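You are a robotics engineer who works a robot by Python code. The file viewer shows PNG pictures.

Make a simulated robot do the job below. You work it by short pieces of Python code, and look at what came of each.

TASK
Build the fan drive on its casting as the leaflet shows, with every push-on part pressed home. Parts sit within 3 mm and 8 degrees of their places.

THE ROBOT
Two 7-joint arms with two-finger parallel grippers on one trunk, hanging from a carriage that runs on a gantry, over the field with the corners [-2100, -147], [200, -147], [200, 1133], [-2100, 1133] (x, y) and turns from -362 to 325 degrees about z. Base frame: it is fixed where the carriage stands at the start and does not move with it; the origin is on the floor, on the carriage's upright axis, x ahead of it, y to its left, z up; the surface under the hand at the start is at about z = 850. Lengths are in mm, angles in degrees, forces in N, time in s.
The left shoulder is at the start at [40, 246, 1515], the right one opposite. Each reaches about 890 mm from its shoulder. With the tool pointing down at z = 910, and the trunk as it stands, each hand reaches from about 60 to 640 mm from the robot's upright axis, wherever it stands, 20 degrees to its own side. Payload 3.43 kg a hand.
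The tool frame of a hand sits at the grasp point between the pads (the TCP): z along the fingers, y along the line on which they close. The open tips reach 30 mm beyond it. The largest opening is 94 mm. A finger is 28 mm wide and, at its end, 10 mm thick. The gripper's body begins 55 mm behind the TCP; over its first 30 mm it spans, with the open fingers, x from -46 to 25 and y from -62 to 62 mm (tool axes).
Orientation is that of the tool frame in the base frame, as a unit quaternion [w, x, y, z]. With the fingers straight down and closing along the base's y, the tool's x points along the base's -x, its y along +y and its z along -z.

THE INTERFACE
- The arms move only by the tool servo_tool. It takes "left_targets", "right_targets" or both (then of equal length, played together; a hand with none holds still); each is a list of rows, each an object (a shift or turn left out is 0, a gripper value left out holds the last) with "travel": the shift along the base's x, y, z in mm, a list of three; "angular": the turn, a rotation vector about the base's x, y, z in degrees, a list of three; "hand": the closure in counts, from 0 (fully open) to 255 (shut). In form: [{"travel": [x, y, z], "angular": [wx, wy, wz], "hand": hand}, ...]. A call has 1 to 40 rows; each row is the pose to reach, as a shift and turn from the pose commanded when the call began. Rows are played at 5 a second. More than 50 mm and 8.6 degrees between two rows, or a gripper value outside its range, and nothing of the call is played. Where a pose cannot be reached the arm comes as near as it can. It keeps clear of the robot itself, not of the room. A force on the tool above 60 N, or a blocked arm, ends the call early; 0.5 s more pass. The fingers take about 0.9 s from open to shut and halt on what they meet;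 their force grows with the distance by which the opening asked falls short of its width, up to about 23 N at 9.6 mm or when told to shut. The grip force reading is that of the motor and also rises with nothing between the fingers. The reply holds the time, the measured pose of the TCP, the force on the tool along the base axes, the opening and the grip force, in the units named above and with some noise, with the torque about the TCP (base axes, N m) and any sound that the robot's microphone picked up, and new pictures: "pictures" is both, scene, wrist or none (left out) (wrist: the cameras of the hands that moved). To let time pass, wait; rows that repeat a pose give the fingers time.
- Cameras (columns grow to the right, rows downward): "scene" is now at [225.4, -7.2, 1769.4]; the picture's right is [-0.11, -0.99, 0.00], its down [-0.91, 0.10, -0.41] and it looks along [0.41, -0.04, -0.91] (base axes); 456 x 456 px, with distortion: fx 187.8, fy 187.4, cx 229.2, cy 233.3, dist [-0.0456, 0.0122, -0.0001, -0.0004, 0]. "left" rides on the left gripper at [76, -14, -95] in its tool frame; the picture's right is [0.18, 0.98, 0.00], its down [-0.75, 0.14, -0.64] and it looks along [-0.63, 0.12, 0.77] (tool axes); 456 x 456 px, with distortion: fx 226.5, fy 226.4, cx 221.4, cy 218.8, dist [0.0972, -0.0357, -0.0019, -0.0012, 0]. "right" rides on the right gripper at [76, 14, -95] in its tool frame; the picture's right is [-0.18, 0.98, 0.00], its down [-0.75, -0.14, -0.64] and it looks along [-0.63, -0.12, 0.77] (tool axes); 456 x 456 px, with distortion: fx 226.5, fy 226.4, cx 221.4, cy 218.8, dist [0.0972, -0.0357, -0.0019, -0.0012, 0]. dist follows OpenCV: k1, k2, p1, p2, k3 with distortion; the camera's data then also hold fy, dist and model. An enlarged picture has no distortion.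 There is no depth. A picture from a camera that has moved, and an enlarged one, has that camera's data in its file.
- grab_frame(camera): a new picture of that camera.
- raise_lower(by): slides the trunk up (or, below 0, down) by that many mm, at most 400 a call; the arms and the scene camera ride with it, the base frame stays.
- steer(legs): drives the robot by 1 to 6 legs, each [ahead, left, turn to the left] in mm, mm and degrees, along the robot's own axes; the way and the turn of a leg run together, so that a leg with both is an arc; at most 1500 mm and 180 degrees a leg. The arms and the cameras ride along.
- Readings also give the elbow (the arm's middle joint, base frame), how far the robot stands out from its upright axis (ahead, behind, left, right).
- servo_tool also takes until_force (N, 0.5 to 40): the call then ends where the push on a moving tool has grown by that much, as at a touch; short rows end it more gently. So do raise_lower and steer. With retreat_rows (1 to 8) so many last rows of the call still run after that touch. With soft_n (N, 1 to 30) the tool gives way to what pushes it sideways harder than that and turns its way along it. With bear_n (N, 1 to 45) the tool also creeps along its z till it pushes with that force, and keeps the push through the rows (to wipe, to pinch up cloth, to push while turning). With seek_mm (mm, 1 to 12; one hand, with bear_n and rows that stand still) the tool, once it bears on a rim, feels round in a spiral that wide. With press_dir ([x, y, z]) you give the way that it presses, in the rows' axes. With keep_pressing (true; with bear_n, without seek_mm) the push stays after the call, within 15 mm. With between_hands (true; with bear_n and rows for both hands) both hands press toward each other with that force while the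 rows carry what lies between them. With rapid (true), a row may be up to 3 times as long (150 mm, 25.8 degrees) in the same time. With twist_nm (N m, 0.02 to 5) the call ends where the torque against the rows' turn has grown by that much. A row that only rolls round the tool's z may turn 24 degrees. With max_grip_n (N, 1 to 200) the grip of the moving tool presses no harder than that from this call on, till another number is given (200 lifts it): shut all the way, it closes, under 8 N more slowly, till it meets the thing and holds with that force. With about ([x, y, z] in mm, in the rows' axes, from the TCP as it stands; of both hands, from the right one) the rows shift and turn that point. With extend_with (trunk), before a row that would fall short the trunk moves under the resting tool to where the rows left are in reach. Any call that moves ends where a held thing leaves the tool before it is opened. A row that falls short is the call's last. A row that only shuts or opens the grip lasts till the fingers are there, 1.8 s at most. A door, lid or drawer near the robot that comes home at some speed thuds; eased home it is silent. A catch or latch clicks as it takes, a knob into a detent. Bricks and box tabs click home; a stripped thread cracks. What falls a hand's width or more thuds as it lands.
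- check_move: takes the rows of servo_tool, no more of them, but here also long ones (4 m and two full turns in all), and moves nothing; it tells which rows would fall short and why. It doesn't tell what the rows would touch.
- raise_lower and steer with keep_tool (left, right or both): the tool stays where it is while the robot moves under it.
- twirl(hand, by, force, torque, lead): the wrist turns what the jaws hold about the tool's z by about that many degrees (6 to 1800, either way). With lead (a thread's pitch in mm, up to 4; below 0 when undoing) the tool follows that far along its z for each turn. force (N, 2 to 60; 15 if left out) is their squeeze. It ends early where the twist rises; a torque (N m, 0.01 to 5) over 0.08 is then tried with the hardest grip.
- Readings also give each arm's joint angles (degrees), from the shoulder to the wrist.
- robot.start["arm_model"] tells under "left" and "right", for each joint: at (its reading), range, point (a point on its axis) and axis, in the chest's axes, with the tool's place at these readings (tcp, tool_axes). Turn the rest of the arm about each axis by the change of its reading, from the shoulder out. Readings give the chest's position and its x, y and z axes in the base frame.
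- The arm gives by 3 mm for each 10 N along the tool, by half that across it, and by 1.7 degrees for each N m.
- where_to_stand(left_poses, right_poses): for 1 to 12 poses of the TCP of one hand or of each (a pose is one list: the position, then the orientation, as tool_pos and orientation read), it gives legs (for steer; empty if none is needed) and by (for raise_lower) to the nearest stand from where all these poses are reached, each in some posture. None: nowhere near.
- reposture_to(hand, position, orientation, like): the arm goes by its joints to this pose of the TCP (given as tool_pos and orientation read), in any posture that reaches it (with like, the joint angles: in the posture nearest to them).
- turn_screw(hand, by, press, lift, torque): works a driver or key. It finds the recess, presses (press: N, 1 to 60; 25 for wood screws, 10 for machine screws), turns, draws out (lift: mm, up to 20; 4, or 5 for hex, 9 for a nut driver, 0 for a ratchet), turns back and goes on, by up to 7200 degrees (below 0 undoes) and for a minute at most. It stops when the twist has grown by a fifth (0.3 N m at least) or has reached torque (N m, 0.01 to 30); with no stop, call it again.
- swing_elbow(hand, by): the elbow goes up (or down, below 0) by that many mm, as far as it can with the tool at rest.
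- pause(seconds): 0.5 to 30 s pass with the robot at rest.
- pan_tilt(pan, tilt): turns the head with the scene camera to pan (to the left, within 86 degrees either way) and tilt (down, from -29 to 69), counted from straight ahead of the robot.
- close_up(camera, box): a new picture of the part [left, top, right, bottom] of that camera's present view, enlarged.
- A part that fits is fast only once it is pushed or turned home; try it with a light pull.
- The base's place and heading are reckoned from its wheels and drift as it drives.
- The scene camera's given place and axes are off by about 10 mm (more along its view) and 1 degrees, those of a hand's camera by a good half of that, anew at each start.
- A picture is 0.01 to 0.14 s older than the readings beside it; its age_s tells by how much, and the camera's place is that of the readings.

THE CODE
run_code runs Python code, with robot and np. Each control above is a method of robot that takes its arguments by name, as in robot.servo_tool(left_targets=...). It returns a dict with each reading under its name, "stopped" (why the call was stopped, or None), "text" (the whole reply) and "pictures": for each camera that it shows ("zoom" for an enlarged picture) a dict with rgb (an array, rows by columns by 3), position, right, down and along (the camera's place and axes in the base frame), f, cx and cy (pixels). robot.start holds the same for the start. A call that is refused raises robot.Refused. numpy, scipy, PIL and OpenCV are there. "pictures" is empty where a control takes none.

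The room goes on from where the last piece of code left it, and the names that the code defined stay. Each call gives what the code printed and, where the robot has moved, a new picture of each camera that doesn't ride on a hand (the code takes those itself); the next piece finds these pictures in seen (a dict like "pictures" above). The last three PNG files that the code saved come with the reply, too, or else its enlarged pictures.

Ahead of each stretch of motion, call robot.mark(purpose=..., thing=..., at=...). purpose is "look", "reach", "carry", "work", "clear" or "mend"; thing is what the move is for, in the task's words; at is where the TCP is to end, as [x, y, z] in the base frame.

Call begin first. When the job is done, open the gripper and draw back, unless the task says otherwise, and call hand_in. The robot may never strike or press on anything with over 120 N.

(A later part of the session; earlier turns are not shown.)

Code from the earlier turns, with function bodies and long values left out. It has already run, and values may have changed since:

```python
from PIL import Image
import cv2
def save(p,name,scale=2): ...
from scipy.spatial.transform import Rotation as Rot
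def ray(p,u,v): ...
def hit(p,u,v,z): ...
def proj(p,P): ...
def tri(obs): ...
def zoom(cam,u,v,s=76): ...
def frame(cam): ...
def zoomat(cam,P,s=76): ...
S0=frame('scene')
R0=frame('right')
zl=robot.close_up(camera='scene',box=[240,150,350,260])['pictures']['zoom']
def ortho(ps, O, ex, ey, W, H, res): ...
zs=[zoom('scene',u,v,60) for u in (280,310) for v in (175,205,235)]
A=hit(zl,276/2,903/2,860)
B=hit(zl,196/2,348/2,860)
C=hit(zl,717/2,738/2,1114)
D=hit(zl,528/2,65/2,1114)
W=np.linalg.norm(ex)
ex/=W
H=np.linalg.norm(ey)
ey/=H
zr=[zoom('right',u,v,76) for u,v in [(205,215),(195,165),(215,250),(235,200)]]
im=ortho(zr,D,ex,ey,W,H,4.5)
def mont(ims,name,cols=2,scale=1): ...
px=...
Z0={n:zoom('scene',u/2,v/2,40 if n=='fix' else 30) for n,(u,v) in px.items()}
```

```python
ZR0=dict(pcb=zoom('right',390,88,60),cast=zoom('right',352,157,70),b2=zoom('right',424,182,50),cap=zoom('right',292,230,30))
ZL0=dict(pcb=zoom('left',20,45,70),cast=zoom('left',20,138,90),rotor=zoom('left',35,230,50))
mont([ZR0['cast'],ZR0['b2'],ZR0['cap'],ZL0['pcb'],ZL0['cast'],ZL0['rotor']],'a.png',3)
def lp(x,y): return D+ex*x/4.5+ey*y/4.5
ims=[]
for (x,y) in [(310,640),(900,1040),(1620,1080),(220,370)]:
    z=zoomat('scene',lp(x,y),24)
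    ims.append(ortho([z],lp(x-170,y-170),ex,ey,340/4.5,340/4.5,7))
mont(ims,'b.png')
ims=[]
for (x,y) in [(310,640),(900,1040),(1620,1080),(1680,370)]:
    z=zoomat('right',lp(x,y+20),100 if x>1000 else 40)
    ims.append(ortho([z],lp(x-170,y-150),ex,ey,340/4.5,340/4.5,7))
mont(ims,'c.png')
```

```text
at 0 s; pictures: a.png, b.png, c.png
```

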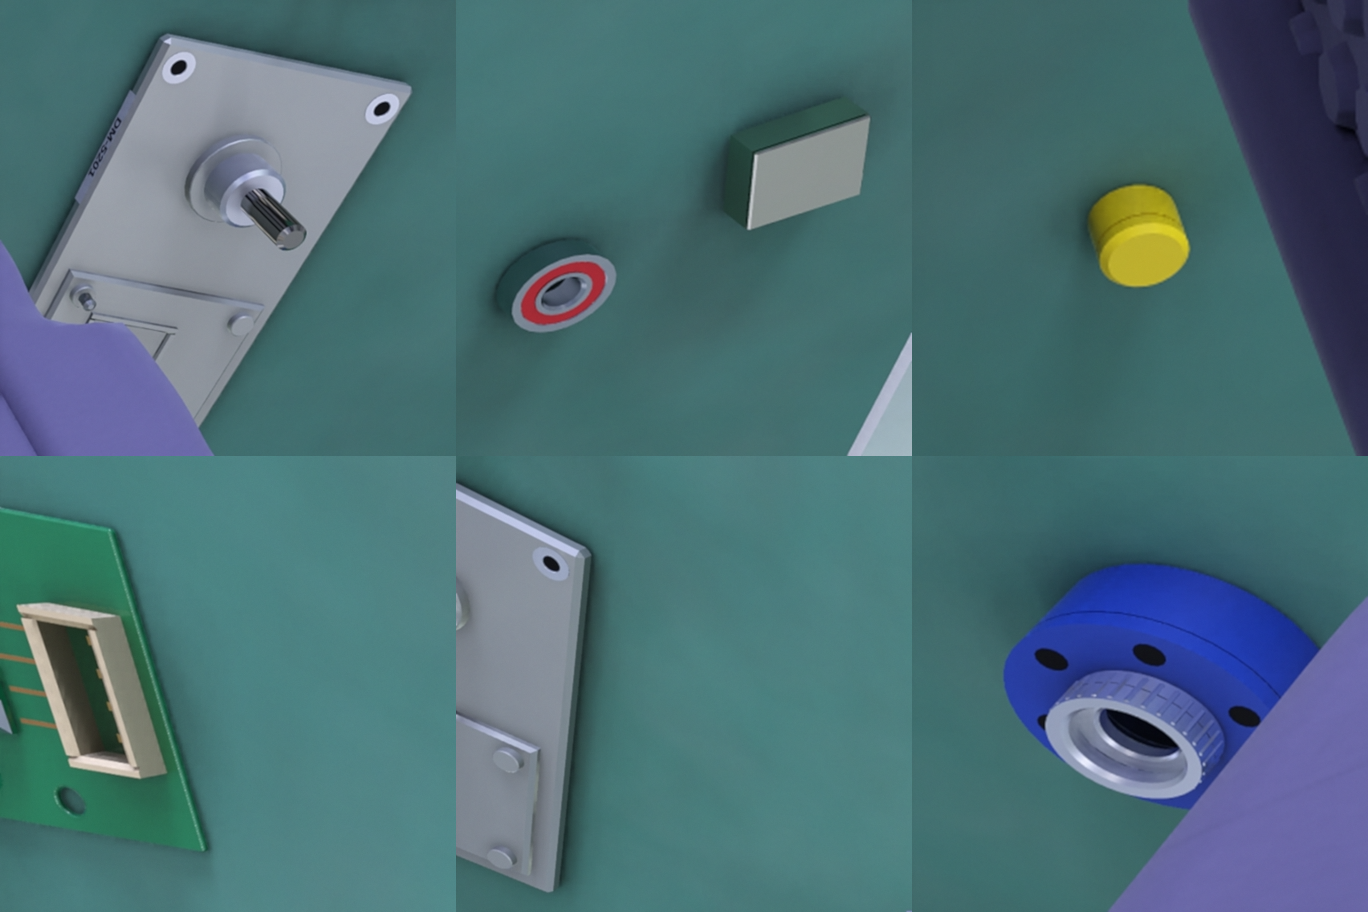

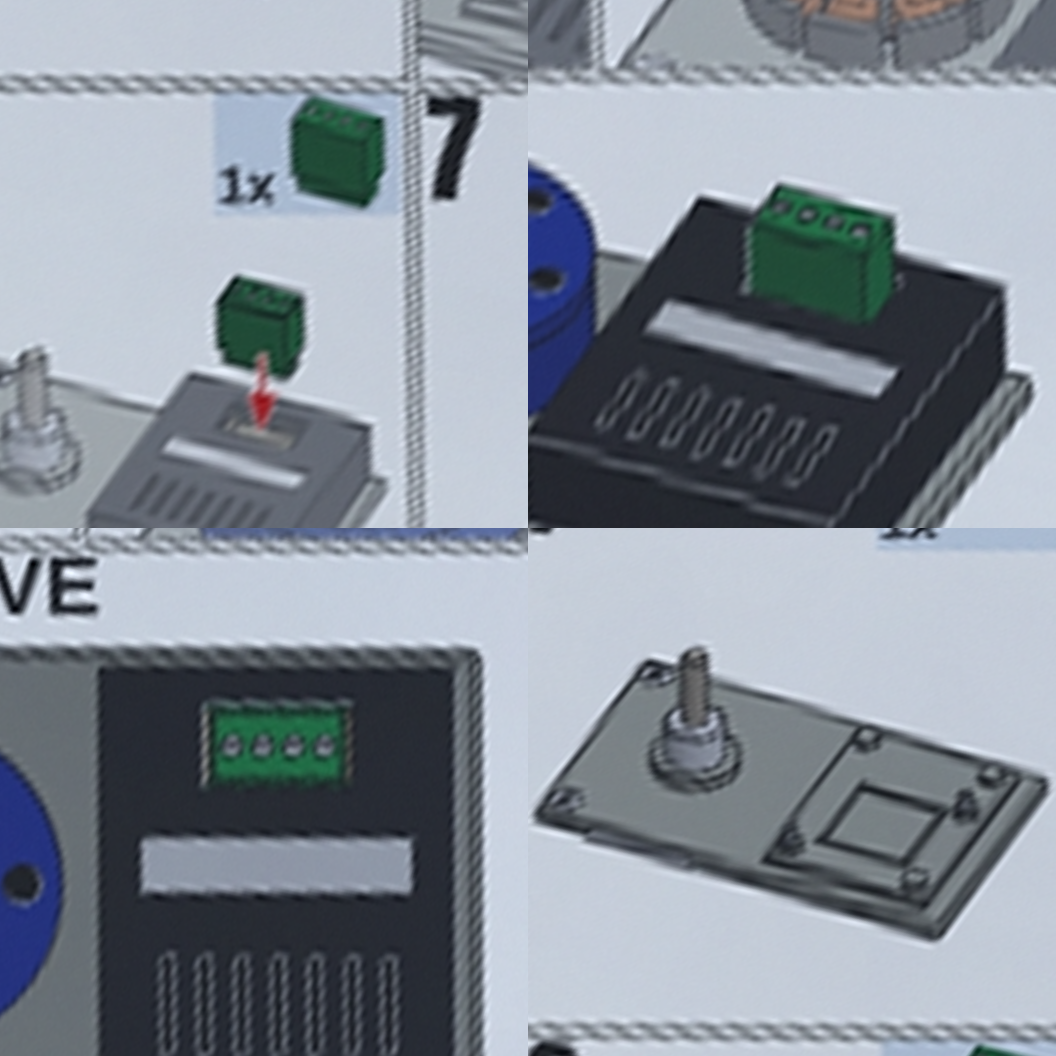

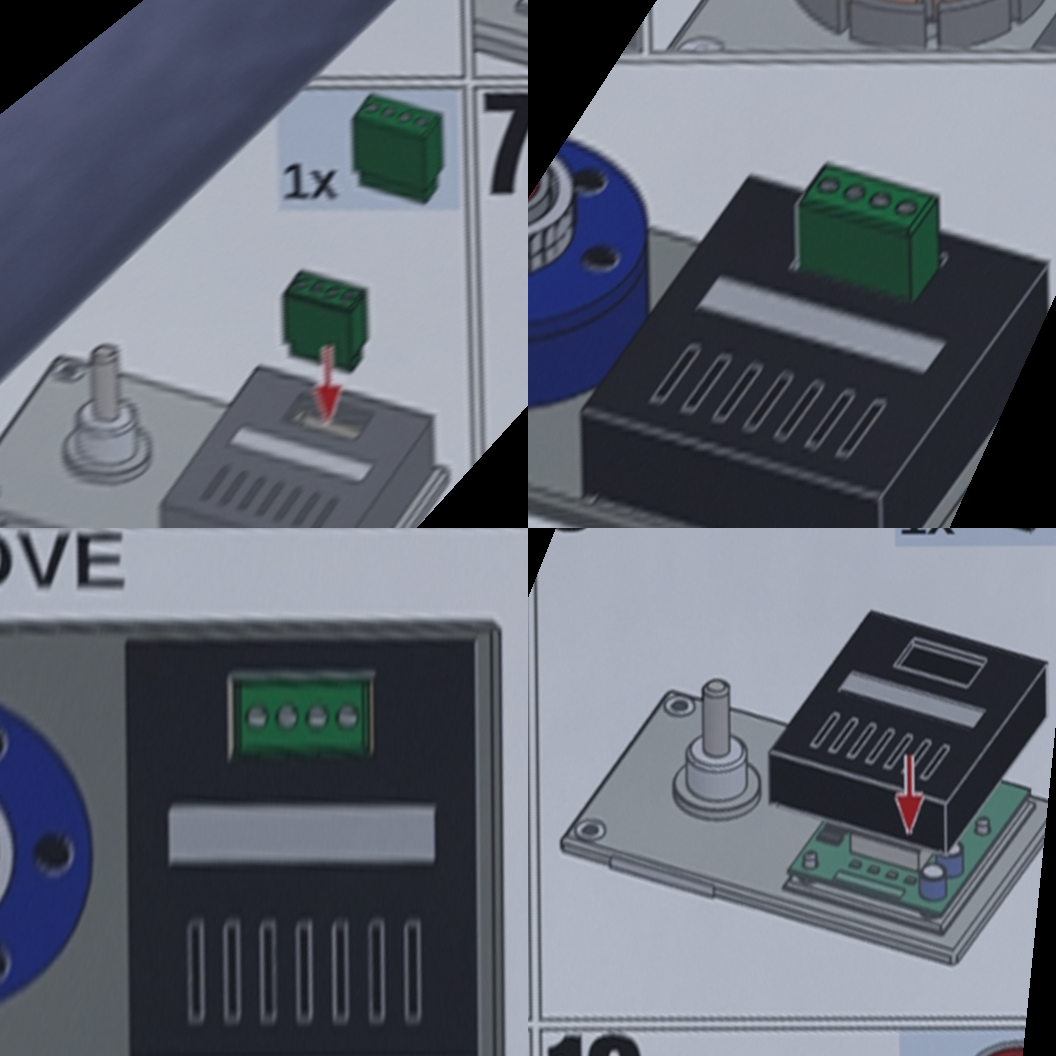

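```python
def top(ps,c,z,S=120,res=6,ang=0,grid=10,Sy=None):
    # top-down view; picture right = direction ang, up = ang+90
    if isinstance(ps,dict): ps=[ps]
    Sy=Sy or S
    a=np.radians(ang); e1=np.array([np.cos(a),np.sin(a),0]); e2=np.array([-np.sin(a),np.cos(a),0])
    O=np.array([c[0],c[1],z])-e1*S/2+e2*Sy/2
    im=ortho(ps,O,e1,-e2,S,Sy,res).copy()
    if grid:
        ov=im.copy()
        for k in range(-int(max(S,Sy)/2/grid),int(max(S,Sy)/2/grid)+1):
            x=int(round((S/2+k*grid)*res-.5)); y=int(round((Sy/2-k*grid)*res-.5)); col=(255,0,0) if k==0 else (255,255,0)
            cv2.line(ov,(x,0),(x,im.shape[0]),col,1); cv2.line(ov,(0,y),(im.shape[1],y),col,1)
            for I in (im,ov):
                cv2.putText(I,str(k*grid),(x+2,12),0,0.4,(255,255,255),1); cv2.putText(I,str(k*grid),(2,y-2),0,0.4,(255,255,255),1)
        im=cv2.addWeighted(im,0.7,ov,0.3,0)
    return im
cc=[hit(Z0['cast'],u,v,855) for u,v in [(163,51),(357,94),(281,389),(77,340)]]
print(np.round(cc,1)); cen=np.mean(cc,0); d=(cc[0]+cc[1]-cc[2]-cc[3]); angc=np.degrees(np.arctan2(d[1],d[0])); print(cen,angc)
pc=[hit(Z0['pcb'],u-456,v,851.6) for u,v in [(599,183),(773,162),(795,292),(616,314)]]
pcen=np.mean(pc,0); d=(pc[0]+pc[1]-pc[2]-pc[3]); angp=np.degrees(np.arctan2(d[1],d[0])); print(pcen,angp)
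Image.fromarray(top(Z0['cast'],cen,857,130,8,angc,Sy=90)).save('a.png')
Image.fromarray(top(Z0['pcb'],pcen,851.6,80,10,angp)).save('b.png')
print('wall',hit(S0,608/2,692/2,0),hit(S0,634/2,800/2,0))
for n,z,pts in [('pad',852,[(691-456,167),(746-456,226),(692-456,283),(637-456,225)]),('cover',870,[(141,109),(366,166),(320,364),(87,302)]),('cube',857,[(541-456,744-456),(596-456,727-456),(614-456,773-456),(558-456,792-456)]),('plug',875,[(196,660-456),(224,645-456),(256,695-456),(227,711-456)])]:
    q=np.array([hit(Z0['b2' if n=='cube' else n],u,v,z) for u,v in pts]); e=np.roll(q,-1,0)-q
    print(n,q.mean(0).round(1),np.linalg.norm(e,axis=1).round(1),np.degrees(np.arctan2(e[:,1],e[:,0])).round(1))
print('stator',hit(Z0['stator'],230,225,860),'b1',hit(Z0['stator'],233,369,857),'rotor',hit(Z0['rotor'],697-456,200,882),'cap',hit(Z0['cap'],224,680-456,862),'b2',hit(Z0['b2'],686-456,692-456,857))
print(tri([(Z0['cast'],97,328),(ZR0['cast'],381,108),(ZL0['cast'],550-456,563-456)]))
print(tri([(Z0['pcb'],662-456,188),(ZL0['pcb'],70,800-456)]))
print(tri([(Z0['rotor'],697-456,200),(ZL0['rotor'],1122-912,746-456)]))
```

```text
[[ 805.5 -114.3  855. ]
 [ 778.2 -185.4  855. ]
 [ 657.6 -138.7  855. ]
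 [ 685.5  -67.4  855. ]]
[ 731.705192   -126.43406102  855.        ] -21.26283601462176
[607.55768562 -73.7902049  851.6       ] 0.9927990460480033
wall [ -70.19374241 -597.5213584     0.        ] [-435.74889214 -603.8780843     0.        ]
pad [298.8 -45.1 852. ] [24.2 23.8 23.8 24.2] [-142.4  128.1   38.6  -51. ]
cover [296.   45.3 870. ] [71.6 57.6 72.4 57.3] [-109.8  160.5   69.9  -20.3]
cube [798.   62.9 857. ] [21.9 21.8 22.4 22.5] [ -76.1 -165.4  105.6   13.5]
plug [512.1  82.6 875. ] [10.4 20.7 10.8 20.8] [ -66.3 -152.6  114.1   26.4]
stator [1100.72041504 -116.36377356  860.        ] b1 [1025.63343175 -109.04287805  857.        ] rotor [ 921.11770376 -111.59234563  882.        ] cap [ 905.51283645 -223.34265497  862.        ] b2 [823.28111265  19.62176455 857.        ]
(array([686.45035747, -75.0905056 , 856.68639341]), [2.07, 4.16, 2.1])
(array([626.86520938, -63.84656448, 853.02004698]), [0.33, 0.33])
(array([ 921.5278617 , -111.29015556,  882.62718528]), [0.76, 0.76])
at 0 s; pictures: a.png, b.png
```

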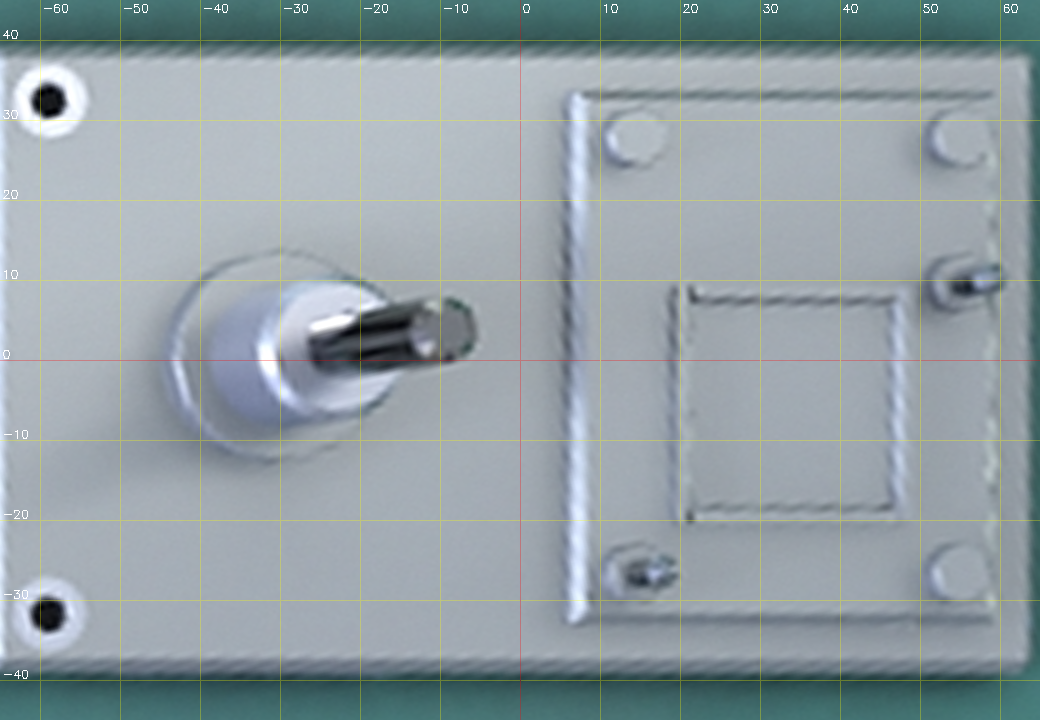

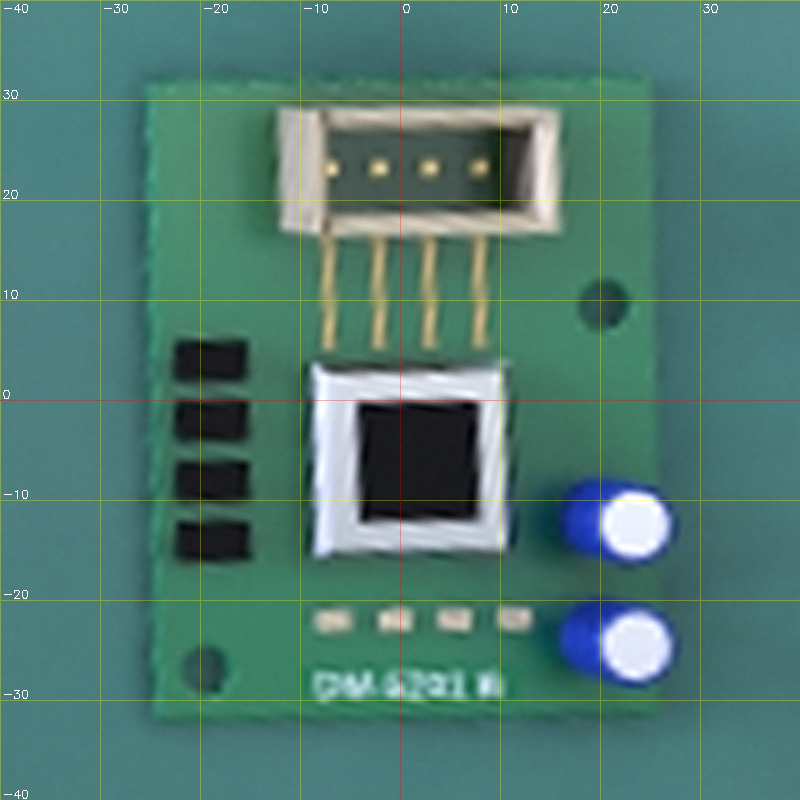

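```python
from scipy.optimize import least_squares
RD=Rot.from_quat([0,1,0,0])
def Ry(yaw): return Rot.from_euler('z',yaw,degrees=True)*RD
def q_of(R): x,y,z,w=R.as_quat(); return [float(w),float(x),float(y),float(z)]
def R_of(q): return Rot.from_quat([q[1],q[2],q[3],q[0]])
def pose(p,yaw): return [float(a) for a in p]+q_of(Ry(yaw))
near=[pose([299,-45,880],-51),pose([607,-51,882],1),pose([798,63,881],14),pose([296,45,885],70),pose([512,83,890],26),pose([762,-138,890],-21),pose([762,-138,890],-111),pose([762,-138,980],-21)]
far=[pose([1101,-116,881],-10),pose([1101,-116,950],-10),pose([1026,-109,881],-10),pose([921,-111,885],-10),pose([905,-223,881],-21),pose([823,20,881],-21),pose([702,-115,890],-21),pose([702,-115,980],-21)]
for P in (near,far,near[:7]+far[:2]+far[4:5]):
    print(robot.where_to_stand(left_poses=P)['text'])
AM=robot.start['arm_model']
def fk(side,q):
    m=AM[side]; R=np.eye(3); t=np.zeros(3); pts=[]
    for i in range(7):
        p=np.array(m['point'][i]); pts.append(R@p+t)
        Ri=Rot.from_rotvec(np.array(m['axis'][i])*np.radians(q[i]-m['at'][i])).as_matrix()
        t=t+R@(p-Ri@p); R=R@Ri
    return R@np.array(m['tcp'])+t, R@np.array(m['tool_axes']).T, np.array(pts)
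def ik(side,st,p,R,q0=None):
    Rb=Rot.from_euler('z',st[2],degrees=True).as_matrix(); o=np.array([st[0],st[1],st[3]])
    pl=Rb.T@(np.array(p)-o); Rl=Rb.T@R.as_matrix(); rg=np.array(AM[side]['range']); q0=np.array(AM[side]['at']) if q0 is None else q0
    def f(q):
        a,b,_=fk(side,q); return np.r_[a-pl,200*Rot.from_matrix(b@Rl.T).as_rotvec(),0.003*(q-q0)[:6]]
    s=least_squares(f,q0,bounds=(rg[:,0],rg[:,1])); return s.x,np.linalg.norm(s.fun[:6]),Rb@fk(side,s.x)[2][3]+o
for st in [(200,0,-75,1250),(200,-50,-60,1250),(200,150,-50,1350)]:
    print(st)
    for P in near+far[:2]:
        q,e,el=ik('left',st,P[:3],R_of(P[3:])); print('  ',P[:3],q.round(),round(e,1),el.round())
```

```text
legs: [[200.1, -143.5, 0.0], [0.0, 0.0, -30.0]]
by: -100.0
legs: None
by: None
legs: None
by: None
(200, 0, -75, 1250)
   [299.0, -45.0, 880.0] [ -55.  -11.  -22.  144.  -84. -115.  112.] 24.1 [ 311.  250. 1035.]
   [607.0, -51.0, 882.0] [ -46.   31.    4.  144.   79. -115.   18.] 20.8 [ 570.  250. 1026.]
   [798.0, 63.0, 881.0] [  -1.   -4.   81.  124.   -0. -115.    8.] 18.6 [455.  26. 910.]
   [296.0, 45.0, 885.0] [-66.  17. -68. 144.  84. -33. 108.] 47.7 [ 441.  333. 1104.]
   [512.0, 83.0, 890.0] [ -52.  -23.   36.  144.   84. -115.  -23.] 69.4 [ 275.  224. 1035.]
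   [762.0, -138.0, 890.0] [  -3.   -3.   47.  125.   -0. -115.    6.] 23.1 [456.  21. 910.]
   [762.0, -138.0, 890.0] [  -3.   -3.   47.  125.   -0. -115.  -84.] 23.1 [456.  21. 910.]
   [762.0, -138.0, 980.0] [  -2.   -3.   47.  136.   -0. -115.    6.] 68.1 [457.  21. 910.]
   [1101.0, -116.0, 881.0] [ 37.  50.  45.  31.  -4. -90.   6.] 0.0 [ 749.  -37. 1103.]
   [1101.0, -116.0, 950.0] [  37.   50.   46.   41.   -3. -101.    5.] 0.0 [ 749.  -39. 1104.]
(200, -50, -60, 1250)
   [299.0, -45.0, 880.0] [ -55.   -3.  -26.  144.  -84. -115.  106.] 27.3 [ 273.  248. 1034.]
   [607.0, -51.0, 882.0] [ -33.    3.   16.  144.   27. -115.   25.] 12.0 [376. 189. 950.]
   [798.0, 63.0, 881.0] [  -1.   -1.   64.  121.   -0. -115.   10.] 18.3 [455.  40. 910.]
   [296.0, 45.0, 885.0] [  25.   34. -139.  144.   84.  -91.  172.] 85.8 [633.  34. 975.]
   [512.0, 83.0, 890.0] [ -55.   -2.   21.  144.   84. -115.  -12.] 67.4 [ 303.  266. 1033.]
   [762.0, -138.0, 890.0] [  -0.   -0.   32.  121.   -0. -115.    7.] 22.6 [459.  25. 911.]
   [762.0, -138.0, 890.0] [  -0.   -0.   32.  121.   -0. -115.  -83.] 22.6 [459.  25. 911.]
   [762.0, -138.0, 980.0] [  -0.   -0.   32.  132.   -0. -115.    7.] 67.5 [461.  24. 911.]
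   [1101.0, -116.0, 881.0] [ 62.  43.  20.  10.  -0. -79.   3.] 4.1 [ 754.  -36. 1164.]
   [1101.0, -116.0, 950.0] [ 57.  42.  24.  28.  -5. -94.   7.] 0.0 [ 749.  -32. 1143.]
(200, 150, -50, 1350)
   [299.0, -45.0, 880.0] [ -11.   -0.  -47.  111.  -31. -106.   75.] 0.0 [ 368.  297. 1013.]
   [607.0, -51.0, 882.0] [  -1.   -5.   -1.  105.  -21. -105.   73.] 0.0 [ 404.  238. 1012.]
   [798.0, 63.0, 881.0] [   9.    1.   25.   94.  -13. -103.   52.] 0.0 [ 481.  227. 1020.]
   [296.0, 45.0, 885.0] [   6.   23.  -85.  124.   35. -104.  172.] 0.0 [ 517.  314. 1028.]
   [512.0, 83.0, 890.0] [ -30.   -4.   -2.  131.  -22. -102.   98.] 0.0 [ 305.  373. 1042.]
   [762.0, -138.0, 890.0] [ 27.  -0.   4.  71. -17. -98.  42.] 0.0 [ 531.  138. 1063.]
   [762.0, -138.0, 890.0] [ 27.  -0.   4.  71. -17. -98. -48.] 0.0 [ 531.  138. 1063.]
   [762.0, -138.0, 980.0] [  30.   -3.    6.   81.  -16. -111.   40.] 0.0 [ 529.  119. 1072.]
   [1101.0, -116.0, 881.0] [ 62.  18.   9.  10.  -0. -56.  20.] 105.4 [ 689.  120. 1226.]
   [1101.0, -116.0, 950.0] [ 67.  19.   8.  10.  -0. -63.  20.] 87.7 [ 698.  115. 1254.]
at 0 s; pictures: scene
```

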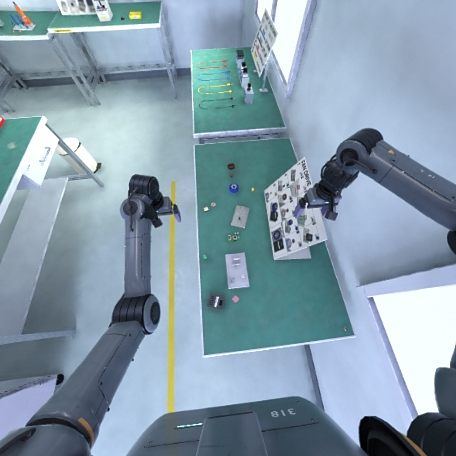

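```python
for P in (far[:1],far[:2],far[2:],far[:1]+far[6:7]):
    print(robot.where_to_stand(left_poses=P)['text'].replace('\n',' '))
print('R',robot.where_to_stand(right_poses=far[:1])['text'])
for st in [(200,0,-30,1420),(200,0,-45,1420),(200,100,-55,1420)]:
    print(st)
    for P in near+[pose([296,45,885],-110),pose([762,-138,890],69)]:
        q,e,el=ik('left',st,P[:3],R_of(P[3:])); print('  ',P[:3],q.round(),round(e,1),el.round())
for st in [(200,-100,-75,1280),(200,-100,-75,1380)]:
    print(st)
    for P in far:
        q,e,el=ik('left',st,P[:3],R_of(P[3:]),np.array([20,60,0,70,0,-90,0.])); print('  ',P[:3],q.round(),round(e,1),el.round())
```

```text
legs: [[200.1, -143.5, 0.0], [0.0, 0.0, -90.0]] by: -400.0
legs: [[200.1, -143.5, 0.0], [0.0, 0.0, -90.0]] by: -400.0
legs: [[200.1, -143.5, 0.0], [0.0, 0.0, -60.0]] by: -400.0
legs: None by: None
R legs: [[200.1, -143.5, 0.0], [0.0, 0.0, 90.0]]
by: -400.0
(200, 0, -30, 1420)
   [299.0, -45.0, 880.0] [-12.  20. -59. 114. -39. -91.  80.] 0.0 [ 357.  298. 1096.]
   [607.0, -51.0, 882.0] [ -7.  -1.  -8. 100. -24. -94.  63.] 0.0 [ 345.  191. 1080.]
   [798.0, 63.0, 881.0] [ 11.   3.  16.  79. -16. -91.  43.] 0.0 [ 454.  168. 1095.]
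   [296.0, 45.0, 885.0] [ -4.  40. -86. 125.  15. -84. 172.] 0.0 [ 438.  370. 1140.]
   [512.0, 83.0, 890.0] [-34.  -1.   3. 123. -25. -88.  78.] 0.0 [ 212.  272. 1123.]
   [762.0, -138.0, 890.0] [ 24.  -2.  -7.  64. -17. -88.  33.] 0.0 [ 491.   95. 1123.]
   [762.0, -138.0, 890.0] [ 24.  -2.  -7.  64. -17. -88. -57.] 0.0 [ 492.   95. 1123.]
   [762.0, -138.0, 980.0] [  24.   -6.   -2.   78.  -20. -103.   33.] 0.0 [ 482.   81. 1123.]
   [296.0, 45.0, 885.0] [-11.  36. -66. 123. -43. -85.  34.] 0.0 [ 410.  367. 1132.]
   [762.0, -138.0, 890.0] [ 24.  -2.  -7.  64. -17. -88. 123.] 0.0 [ 492.   95. 1123.]
(200, 0, -45, 1420)
   [299.0, -45.0, 880.0] [-14.  24. -58. 117. -40. -89.  95.] 0.0 [ 442.  271. 1106.]
   [607.0, -51.0, 882.0] [-18.  -3.   7. 110. -22. -93.  60.] 0.0 [ 339.  186. 1088.]
   [798.0, 63.0, 881.0] [  2.   1.  36.  91. -12. -93.  35.] 0.0 [ 444.  135. 1082.]
   [296.0, 45.0, 885.0] [-62. -10. -33. 124.  59. -50.  72.] 0.0 [ 150.  291. 1244.]
   [512.0, 83.0, 890.0] [-45. -12.  16. 128. -22. -81.  73.] 0.0 [ 208.  254. 1162.]
   [762.0, -138.0, 890.0] [ 12.   1.  10.  81. -17. -93.  31.] 0.0 [ 481.   86. 1094.]
   [762.0, -138.0, 890.0] [ 12.   1.  10.  81. -17. -93. -59.] 0.0 [ 481.   86. 1094.]
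   [762.0, -138.0, 980.0] [  13.   -2.   13.   94.  -16. -107.   28.] 0.0 [ 475.   67. 1097.]
   [296.0, 45.0, 885.0] [ -3.  39. -79. 124. -45. -83.  61.] 0.0 [ 534.  286. 1139.]
   [762.0, -138.0, 890.0] [ 12.   1.  10.  81. -17. -93. 121.] 0.0 [ 481.   86. 1094.]
(200, 100, -55, 1420)
   [299.0, -45.0, 880.0] [-12.  12. -49. 109. -36. -93.  90.] 0.0 [ 434.  278. 1087.]
   [607.0, -51.0, 882.0] [-12.  -3.   6. 106. -21. -93.  71.] 0.0 [ 391.  235. 1082.]
   [798.0, 63.0, 881.0] [  1.   0.  37.  92. -12. -93.  44.] 0.0 [ 461.  192. 1082.]
   [296.0, 45.0, 885.0] [ -3.  30. -85. 119.  39. -89. 172.] 0.0 [ 532.  299. 1110.]
   [512.0, 83.0, 890.0] [-41.  -3.   7. 126. -25. -84.  99.] 0.0 [ 301.  363. 1144.]
   [762.0, -138.0, 890.0] [ 16.   3.  12.  75. -16. -91.  38.] 0.0 [ 514.  122. 1103.]
   [762.0, -138.0, 890.0] [ 16.   3.  12.  75. -16. -91. -52.] 0.0 [ 514.  122. 1103.]
   [762.0, -138.0, 980.0] [  17.    0.   14.   88.  -16. -106.   35.] 0.0 [ 506.  107. 1106.]
   [296.0, 45.0, 885.0] [-16.  26. -56. 119. -40. -89.  45.] 0.0 [ 486.  334. 1110.]
   [762.0, -138.0, 890.0] [ 16.   3.  12.  75. -16. -91. 128.] 0.0 [ 514.  122. 1103.]
(200, -100, -75, 1280)
   [1101.0, -116.0, 881.0] [ 25.  50.  59.  34.   6. -89. -12.] 0.0 [ 741.  -97. 1109.]
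   [1101.0, -116.0, 950.0] [  25.   50.   56.   45.   14. -100.  -18.] 0.0 [ 742.  -97. 1110.]
   [1026.0, -109.0, 881.0] [  12.   34.   63.   67.   19. -103.  -21.] 0.0 [ 671.  -85. 1023.]
   [921.0, -111.0, 885.0] [  -0.   19.   61.   95.   24. -114.  -20.] 0.0 [585. -52. 969.]
   [905.0, -223.0, 881.0] [   5.   19.   47.   93.   24. -113.  -18.] 0.0 [590. -89. 971.]
   [823.0, 20.0, 881.0] [   0.    2.   89.  113.    0. -115.  -35.] 2.0 [492. -64. 943.]
   [702.0, -115.0, 890.0] [  -8.  -18.   65.  135.    0. -115.  -12.] 2.7 [365. -62. 950.]
   [702.0, -115.0, 980.0] [  -8.  -17.   65.  144.    0. -115.  -12.] 51.1 [368. -62. 950.]
(200, -100, -75, 1380)
   [1101.0, -116.0, 881.0] [ 28.  54.  57.  10.  -0. -66.  -6.] 15.7 [ 754.  -94. 1233.]
   [1101.0, -116.0, 950.0] [ 26.  52.  58.  25.   1. -82.  -8.] 0.0 [ 748.  -95. 1221.]
   [1026.0, -109.0, 881.0] [ 13.  33.  67.  52.   8. -87. -14.] 0.0 [ 668.  -93. 1121.]
   [921.0, -111.0, 885.0] [  4.  14.  65.  83.  21. -98. -21.] 0.0 [ 564.  -79. 1060.]
   [905.0, -223.0, 881.0] [  8.  13.  52.  81.  17. -97. -16.] 0.0 [ 564. -110. 1062.]
   [823.0, 20.0, 881.0] [  -5.    1.   79.   99.   30. -101.  -55.] 0.0 [ 475.  -42. 1042.]
   [702.0, -115.0, 890.0] [ -20.  -13.   48.  121.   36. -100.  -30.] 0.0 [ 371.   -0. 1057.]
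   [702.0, -115.0, 980.0] [ -22.   -9.   49.  134.   27. -115.  -19.] 0.0 [ 393.   22. 1058.]
at 0 s; pictures: scene
```

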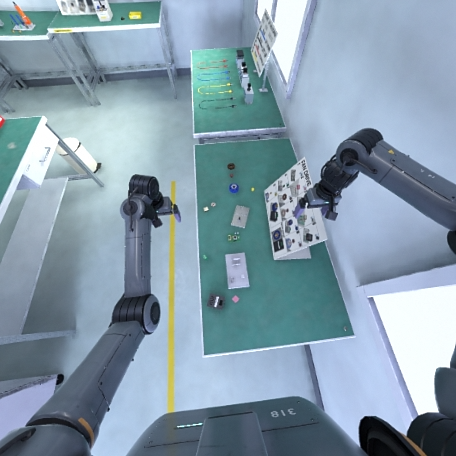

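```python
def leg(cur,tgt):
    th=np.radians(tgt[2]-cur[2]); a=-(np.radians(cur[2])+th/2); d=np.array(tgt[:2],float)-cur[:2]
    v=np.array([[np.cos(a),-np.sin(a)],[np.sin(a),np.cos(a)]])@d/np.sinc(th/2/np.pi)
    return [float(v[0]),float(v[1]),float(np.degrees(th))]
lg=leg(np.array([0.4,0.7,-0.1]),[192,170,-50]); print(lg)
robot.mark(purpose='reach',thing='thermal pad',at=[299,-45,882])
r=robot.steer(legs=[lg]); print(r['text'])
save(frame('left'),'a.png')
```

```text
[105.18769268764835, 242.07907649515874, -49.9]
time_s: 3.8
left_tool_pos: [655.1, 150.7, 1124.3]
left_orientation: [0.0, 0.078, 0.997, -0.001]
left_ft_force: [0.3, 0.2, -0.2]
left_torque: [0.0, 0.0, 0.0]
left_width: 94.0
left_grip_force: 0.1
left_joint angles: [33.7, -3.8, 2.4, 71.3, -17.0, -105.6, 16.5]
left_elbow: [308.1, 228.0, 1251.8]
right_tool_pos: [504.4, -382.9, 1190.9]
right_orientation: [0.0, 0.08, 0.997, 0.0]
right_ft_force: [0.4, -0.4, -0.9]
right_torque: [-0.01, -0.03, 0.04]
right_width: 94.2
right_grip_force: 0.1
right_joint angles: [84.9, 47.2, -92.1, 80.2, -83.6, -2.4, 123.0]
right_elbow: [235.3, -472.1, 1489.1]
trunk travel left (down, up): [-668.0, 113.0]
robot x, y, heading: [23.4, 43.8, -9.0]
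stands out: [655.0, 94.0, 307.0, 544.0]
chest position: [23.0, 41.9, 1514.2]
chest axes: [[0.9875, -0.1573, 0.0], [0.1573, 0.9875, 0.0], [0.0, 0.0, 1.0]]
head pan, tilt: [-6.3, 65.8]
stops so far: 1
stopped in leg 1: the robot was blocked (the scanner: something stands in the base's way); the commanded pose is now the measured one
at 4 s; pictures: scene, a.png
```

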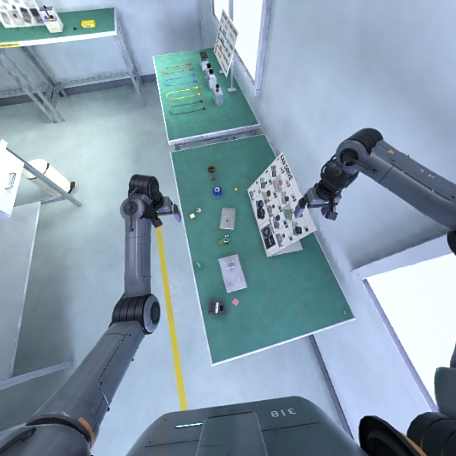

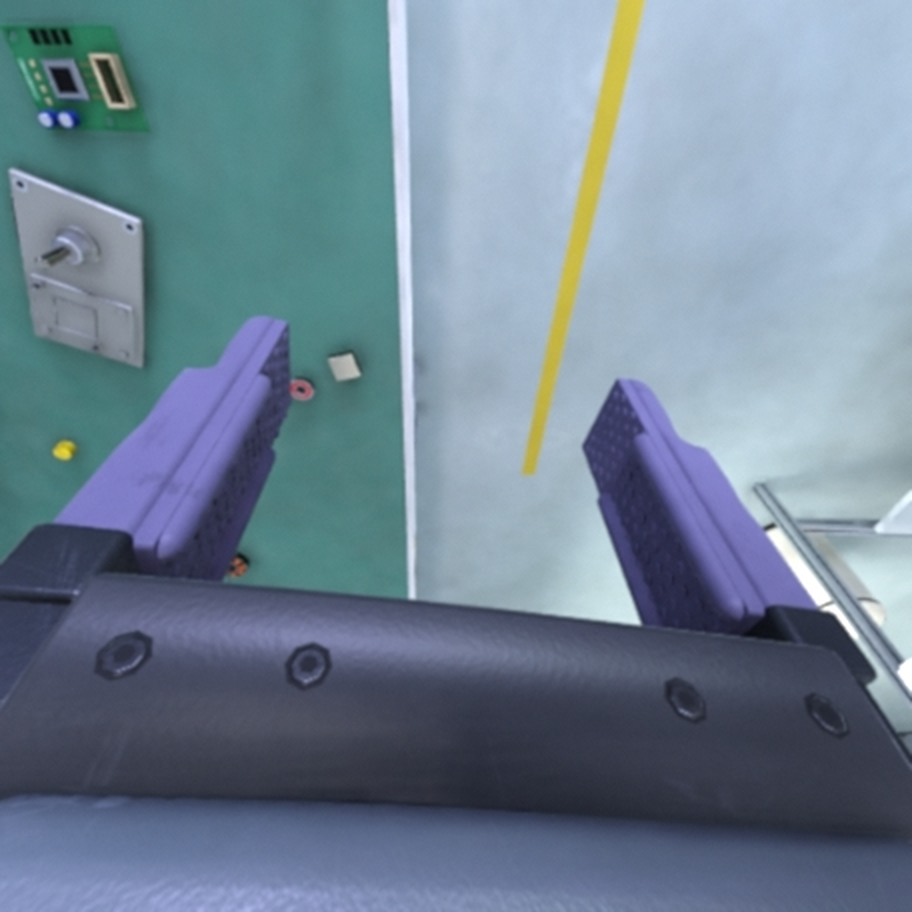

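```python
S1=frame('scene'); R1=frame('right'); L1=frame('left')
ZL1=dict(pcb=zoom('left',40,40,80),cast=zoom('left',50,133,104),b2=zoom('left',162,188,50))
save(R1,'a.png',1)
robot.mark(purpose='look',thing='what stands in the way of the carriage',at=[655,151,1124])
r=robot.pan_tilt(pan=-35,tilt=5); S2=r['pictures']['scene']; save(S2,'b.png'); print({k:v for k,v in S2.items() if k!='rgb'})
```

```text
{'position': array([ 257.4,  -57.4, 1870.6]), 'right': array([-0.6958, -0.7183,  0.    ]), 'down': array([-0.0635,  0.0616, -0.9961]), 'along': array([ 0.7154, -0.693 , -0.0885]), 'f': 187.8, 'cx': 229.2, 'cy': 233.3, 'fy': 187.4, 'dist': array([-0.0456,  0.0122, -0.0001, -0.0004,  0.    ]), 'model': 'radial', 'age_s': 0.022}
at 6 s; pictures: scene, a.png, b.png
```

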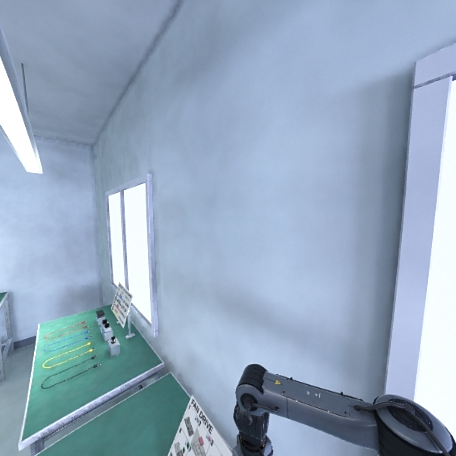

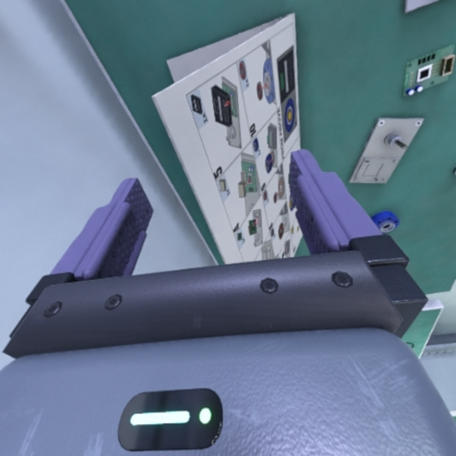

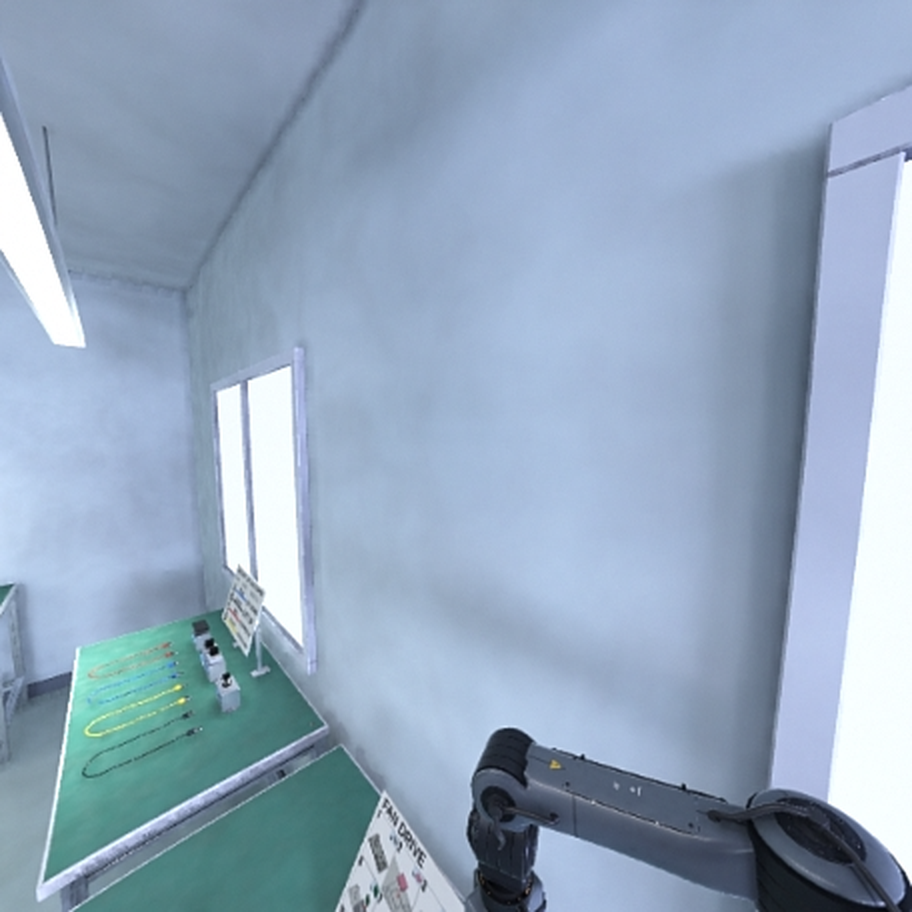

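```python
def crop(p,u,v,s=40,k=10):
    u0=int(u-s/2);v0=int(v-s/2); print('crop origin',u0,v0)
    return cv2.resize(p['rgb'][v0:v0+s,u0:u0+s],None,fx=k,fy=k,interpolation=cv2.INTER_CUBIC)
mont([crop(S0,362,290),crop(S1,360,275)],'a.png')
def hity(p,u,v,y):
    o,d=ray(p,u,v); return o+d*(y-o[1])/d[1]
for y in (-600,-560,-540): print(hity(S0,357.5,286,y).round(),hity(S1,351,271,y).round(),hity(S2,400,228,y).round())
```

```text
crop origin 342 270
crop origin 340 255
[ 284. -600.  911.] [ 278. -600.  913.] [ 283. -600. 1847.]
[ 280. -560.  969.] [ 276. -560.  970.] [ 281. -560. 1849.]
[ 278. -540.  998.] [ 275. -540.  998.] [ 280. -540. 1850.]
at 6 s; pictures: a.png
```

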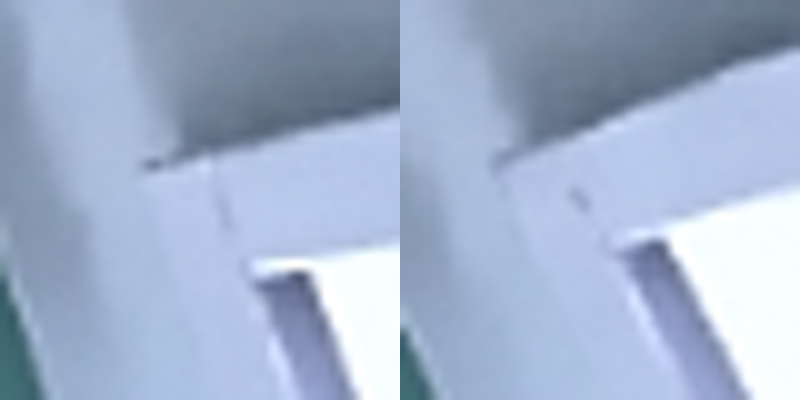

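```python
robot.mark(purpose='clear',thing='idle right arm, away from the window frame and leaflet',at=[290,-240,1160])
r=robot.swing_elbow(hand='right',by=-180)
def show(r,side='left'):
    R=R_of(r[side+'_orientation']); rv=(R*RD.inv()).as_euler('xyz',degrees=True)
    extra=[l for l in r['text'].split('\n') if not l.startswith(('left_','right_','time_s','trunk','robot x','stands','chest','head','stops so'))]
    print('t',r['time_s'],'pos',r[side+'_tool_pos'],'rpy',rv.round(2),'F',r[side+'_ft_force'],'T',r[side+'_torque'],'w',r[side+'_width'],'g',r[side+'_grip_force'],'q',r[side+'_joint angles'],'elb',r[side+'_elbow'],'chest',r['chest position'],extra)
show(r,'right')
def mkrows(d,rv=(0,0,0),hand=None,step=45,astep=8):
    d=np.array(d,float);rv=np.array(rv,float)
    n=max(1,int(np.ceil(max(np.linalg.norm(d)/step,np.linalg.norm(rv)/astep))))
    rows=[dict(travel=(d*k/n).tolist(),angular=(rv*k/n).tolist()) for k in range(1,n+1)]
    if hand is not None:
        for x in rows: x['hand']=hand
    return rows
rows=mkrows(np.array([290,-240,1160])-r['right_tool_pos'])
print(robot.check_move(right_targets=rows)['text'])
```

```text
t 6.0 pos [504.4, -382.9, 1190.9] rpy [ 0.    0.   -9.18] F [-0.6, 0.5, -0.2] T [0.0, -0.02, 0.0] w 94.2 g 0.0 q [84.9, 47.2, -92.1, 80.2, -83.6, -2.4, 123.0] elb [235.3, -472.1, 1489.1] chest [23.0, 41.9, 1514.2] ['right hand out of reach, approached as far as the arm can: row 1']
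every row is in reach
at 6 s; pictures: scene
```

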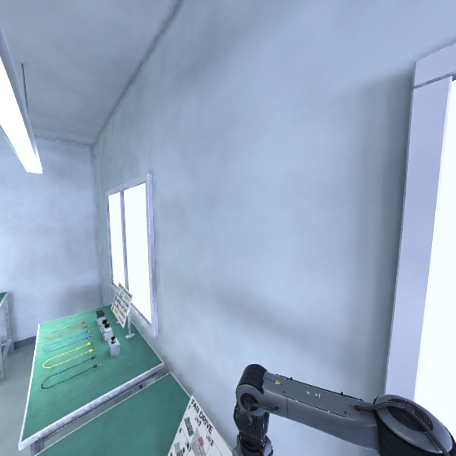

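```python
print(ray(S2,35,172),ray(S2,0,85))
robot.mark(purpose='look',thing='what stands in the way of the carriage',at=[655,151,1124])
r=robot.pan_tilt(pan=70,tilt=-15); S3=r['pictures']['scene']; save(S3,'b.png'); print({k:v for k,v in S3.items() if k!='rgb'})
```

```text
(array([ 257.4,  -57.4, 1870.6]), array([0.98541184, 0.03800934, 0.16588788])) (array([ 257.4,  -57.4, 1870.6]), array([0.9102862 , 0.0926713 , 0.40347374]))
{'position': array([ 226.9,   99.9, 1906.4]), 'right': array([ 0.8733, -0.4871,  0.    ]), 'down': array([ 0.1266,  0.227 , -0.9656]), 'along': array([0.4704, 0.8433, 0.2599]), 'f': 187.8, 'cx': 229.2, 'cy': 233.3, 'fy': 187.4, 'dist': array([-0.0456,  0.0122, -0.0001, -0.0004,  0.    ]), 'model': 'radial', 'age_s': 0.029}
at 8 s; pictures: scene, b.png
```

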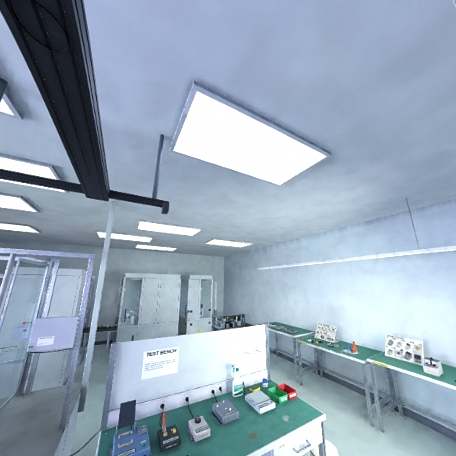

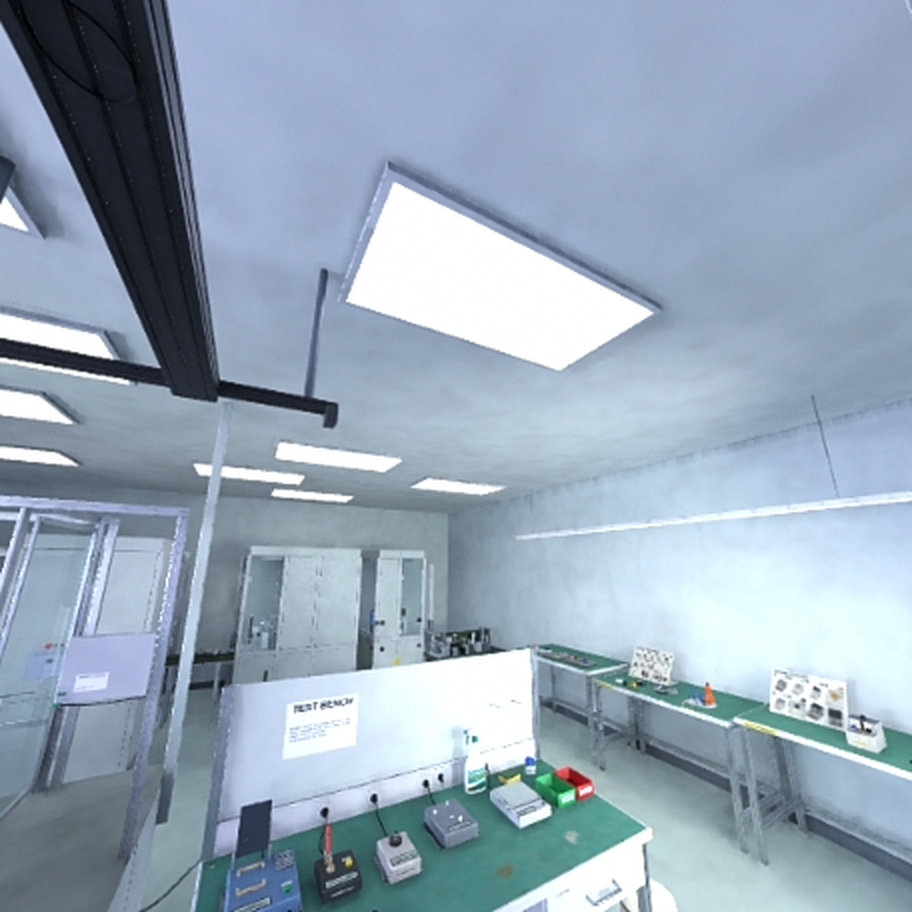

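```python
r=robot.pan_tilt(pan=-25,tilt=-29); S4=r['pictures']['scene']; save(S4,'b.png'); print({k:v for k,v in S4.items() if k!='rgb'})
```

```text
{'position': array([ 247.1,  -28. , 1927.3]), 'right': array([-0.5607, -0.828 ,  0.    ]), 'down': array([ 0.3969, -0.2688, -0.8776]), 'along': array([ 0.7267, -0.4921,  0.4793]), 'f': 187.8, 'cx': 229.2, 'cy': 233.3, 'fy': 187.4, 'dist': array([-0.0456,  0.0122, -0.0001, -0.0004,  0.    ]), 'model': 'radial', 'age_s': 0.043}
at 10 s; pictures: scene, b.png
```

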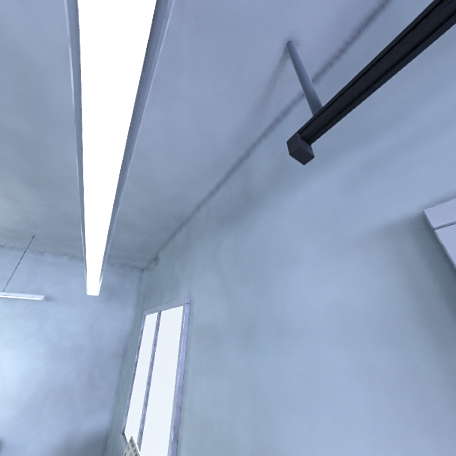

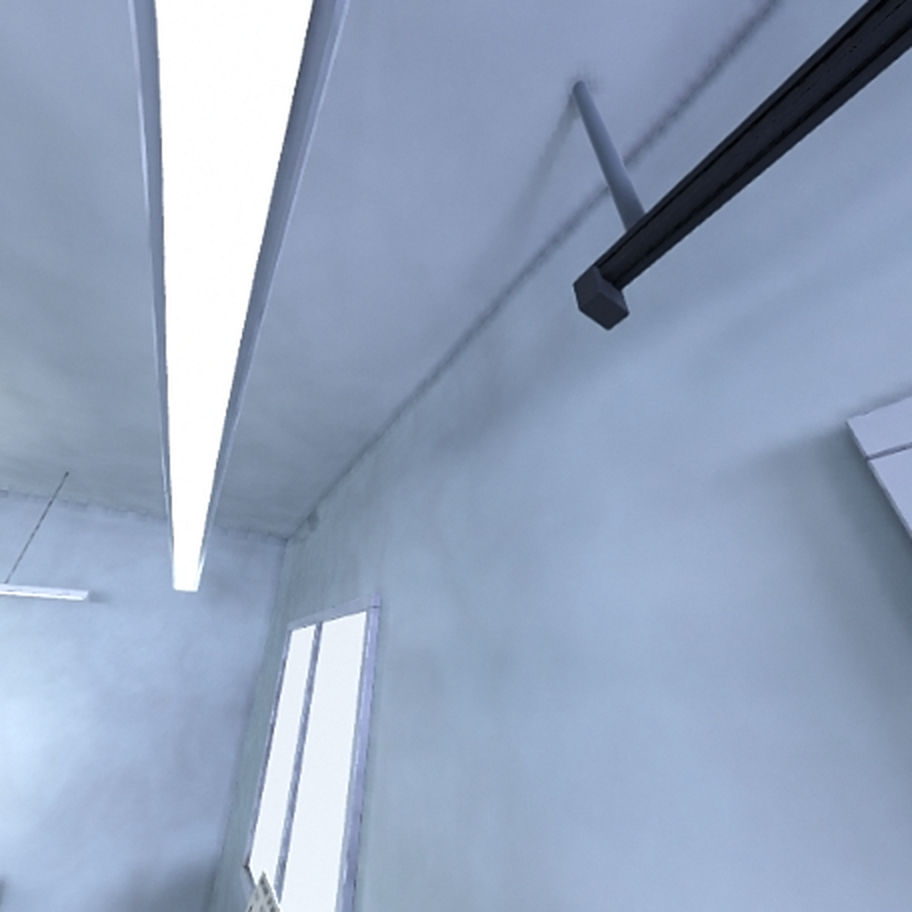

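```python
def yz(obs):
    A=[];b=[]
    for p,u,v in obs:
        o,d=ray(p,u,v); n=np.array([d[2],-d[1]]);n/=np.linalg.norm(n);A.append(n);b.append(n@o[1:]); print('  ',o[1:],round(d[1]/d[2],3),round(d[0]/d[2],3))
    return np.linalg.lstsq(np.array(A),np.array(b),rcond=None)[0]
print('housing +y',yz([(S4,131/2,0),(S2,0,258/2),(S3,453,1)]))
print('bright +y',yz([(S4,157/2,0),(S2,0,238/2)]))
print('bright -y',yz([(S4,312/2,0),(S2,0,112/2)]))
print('housing -y',yz([(S4,351/2,0),(S2,0,55/2)]))
print('frame corner',tri([(S4,847/2,421/2),(S2,832/2,123/2)]))
for P in ([pose([700,200,900],0)],[pose([900,200,900],0)],[pose([1000,100,900],0)],[pose([1050,200,900],0)],[pose([1050,300,900],0)],[pose([762,-138,890],-21)]):
    print(P[0][:3],robot.where_to_stand(left_poses=P)['text'].replace('\n',' '))
```

```text
[ -28.  1927.3] 0.374 0.447
   [ -57.4 1870.6] 0.378 3.344
   [  99.9 1906.4] -0.027 0.927
housing +y [  90.42345441 2252.68820925]
   [ -28.  1927.3] 0.338 0.421
   [ -57.4 1870.6] 0.333 3.011
bright +y [-739.66302033 -177.59931402]
   [ -28.  1927.3] 0.119 0.271
   [ -57.4 1870.6] 0.174 1.866
bright -y [  14.52044548 2283.35438453]
   [ -28.  1927.3] 0.064 0.233
   [ -57.4 1870.6] 0.135 1.6
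housing -y [  -8.241359   2235.92291202]
frame corner (array([ 275.26565082, -553.70901769, 2157.24224056]), [0.52, 0.52])
[700.0, 200.0, 900.0] legs: [[178.7, -159.5, 0.0]] by: -100.0
[900.0, 200.0, 900.0] legs: [[203.0, -146.9, 0.0], [0.0, 0.0, -30.0]] by: -300.0
[1000.0, 100.0, 900.0] legs: [[147.1, 204.0, 0.0], [0.0, 0.0, -60.0]] by: -400.0
[1050.0, 200.0, 900.0] legs: [[147.1, 204.0, 0.0], [0.0, 0.0, -60.0]] by: -400.0
[1050.0, 300.0, 900.0] legs: [[147.1, 204.0, 0.0], [0.0, 0.0, -60.0]] by: -400.0
[762.0, -138.0, 890.0] legs: [[203.0, -146.9, 0.0]] by: -300.0
at 10 s; pictures: scene
```

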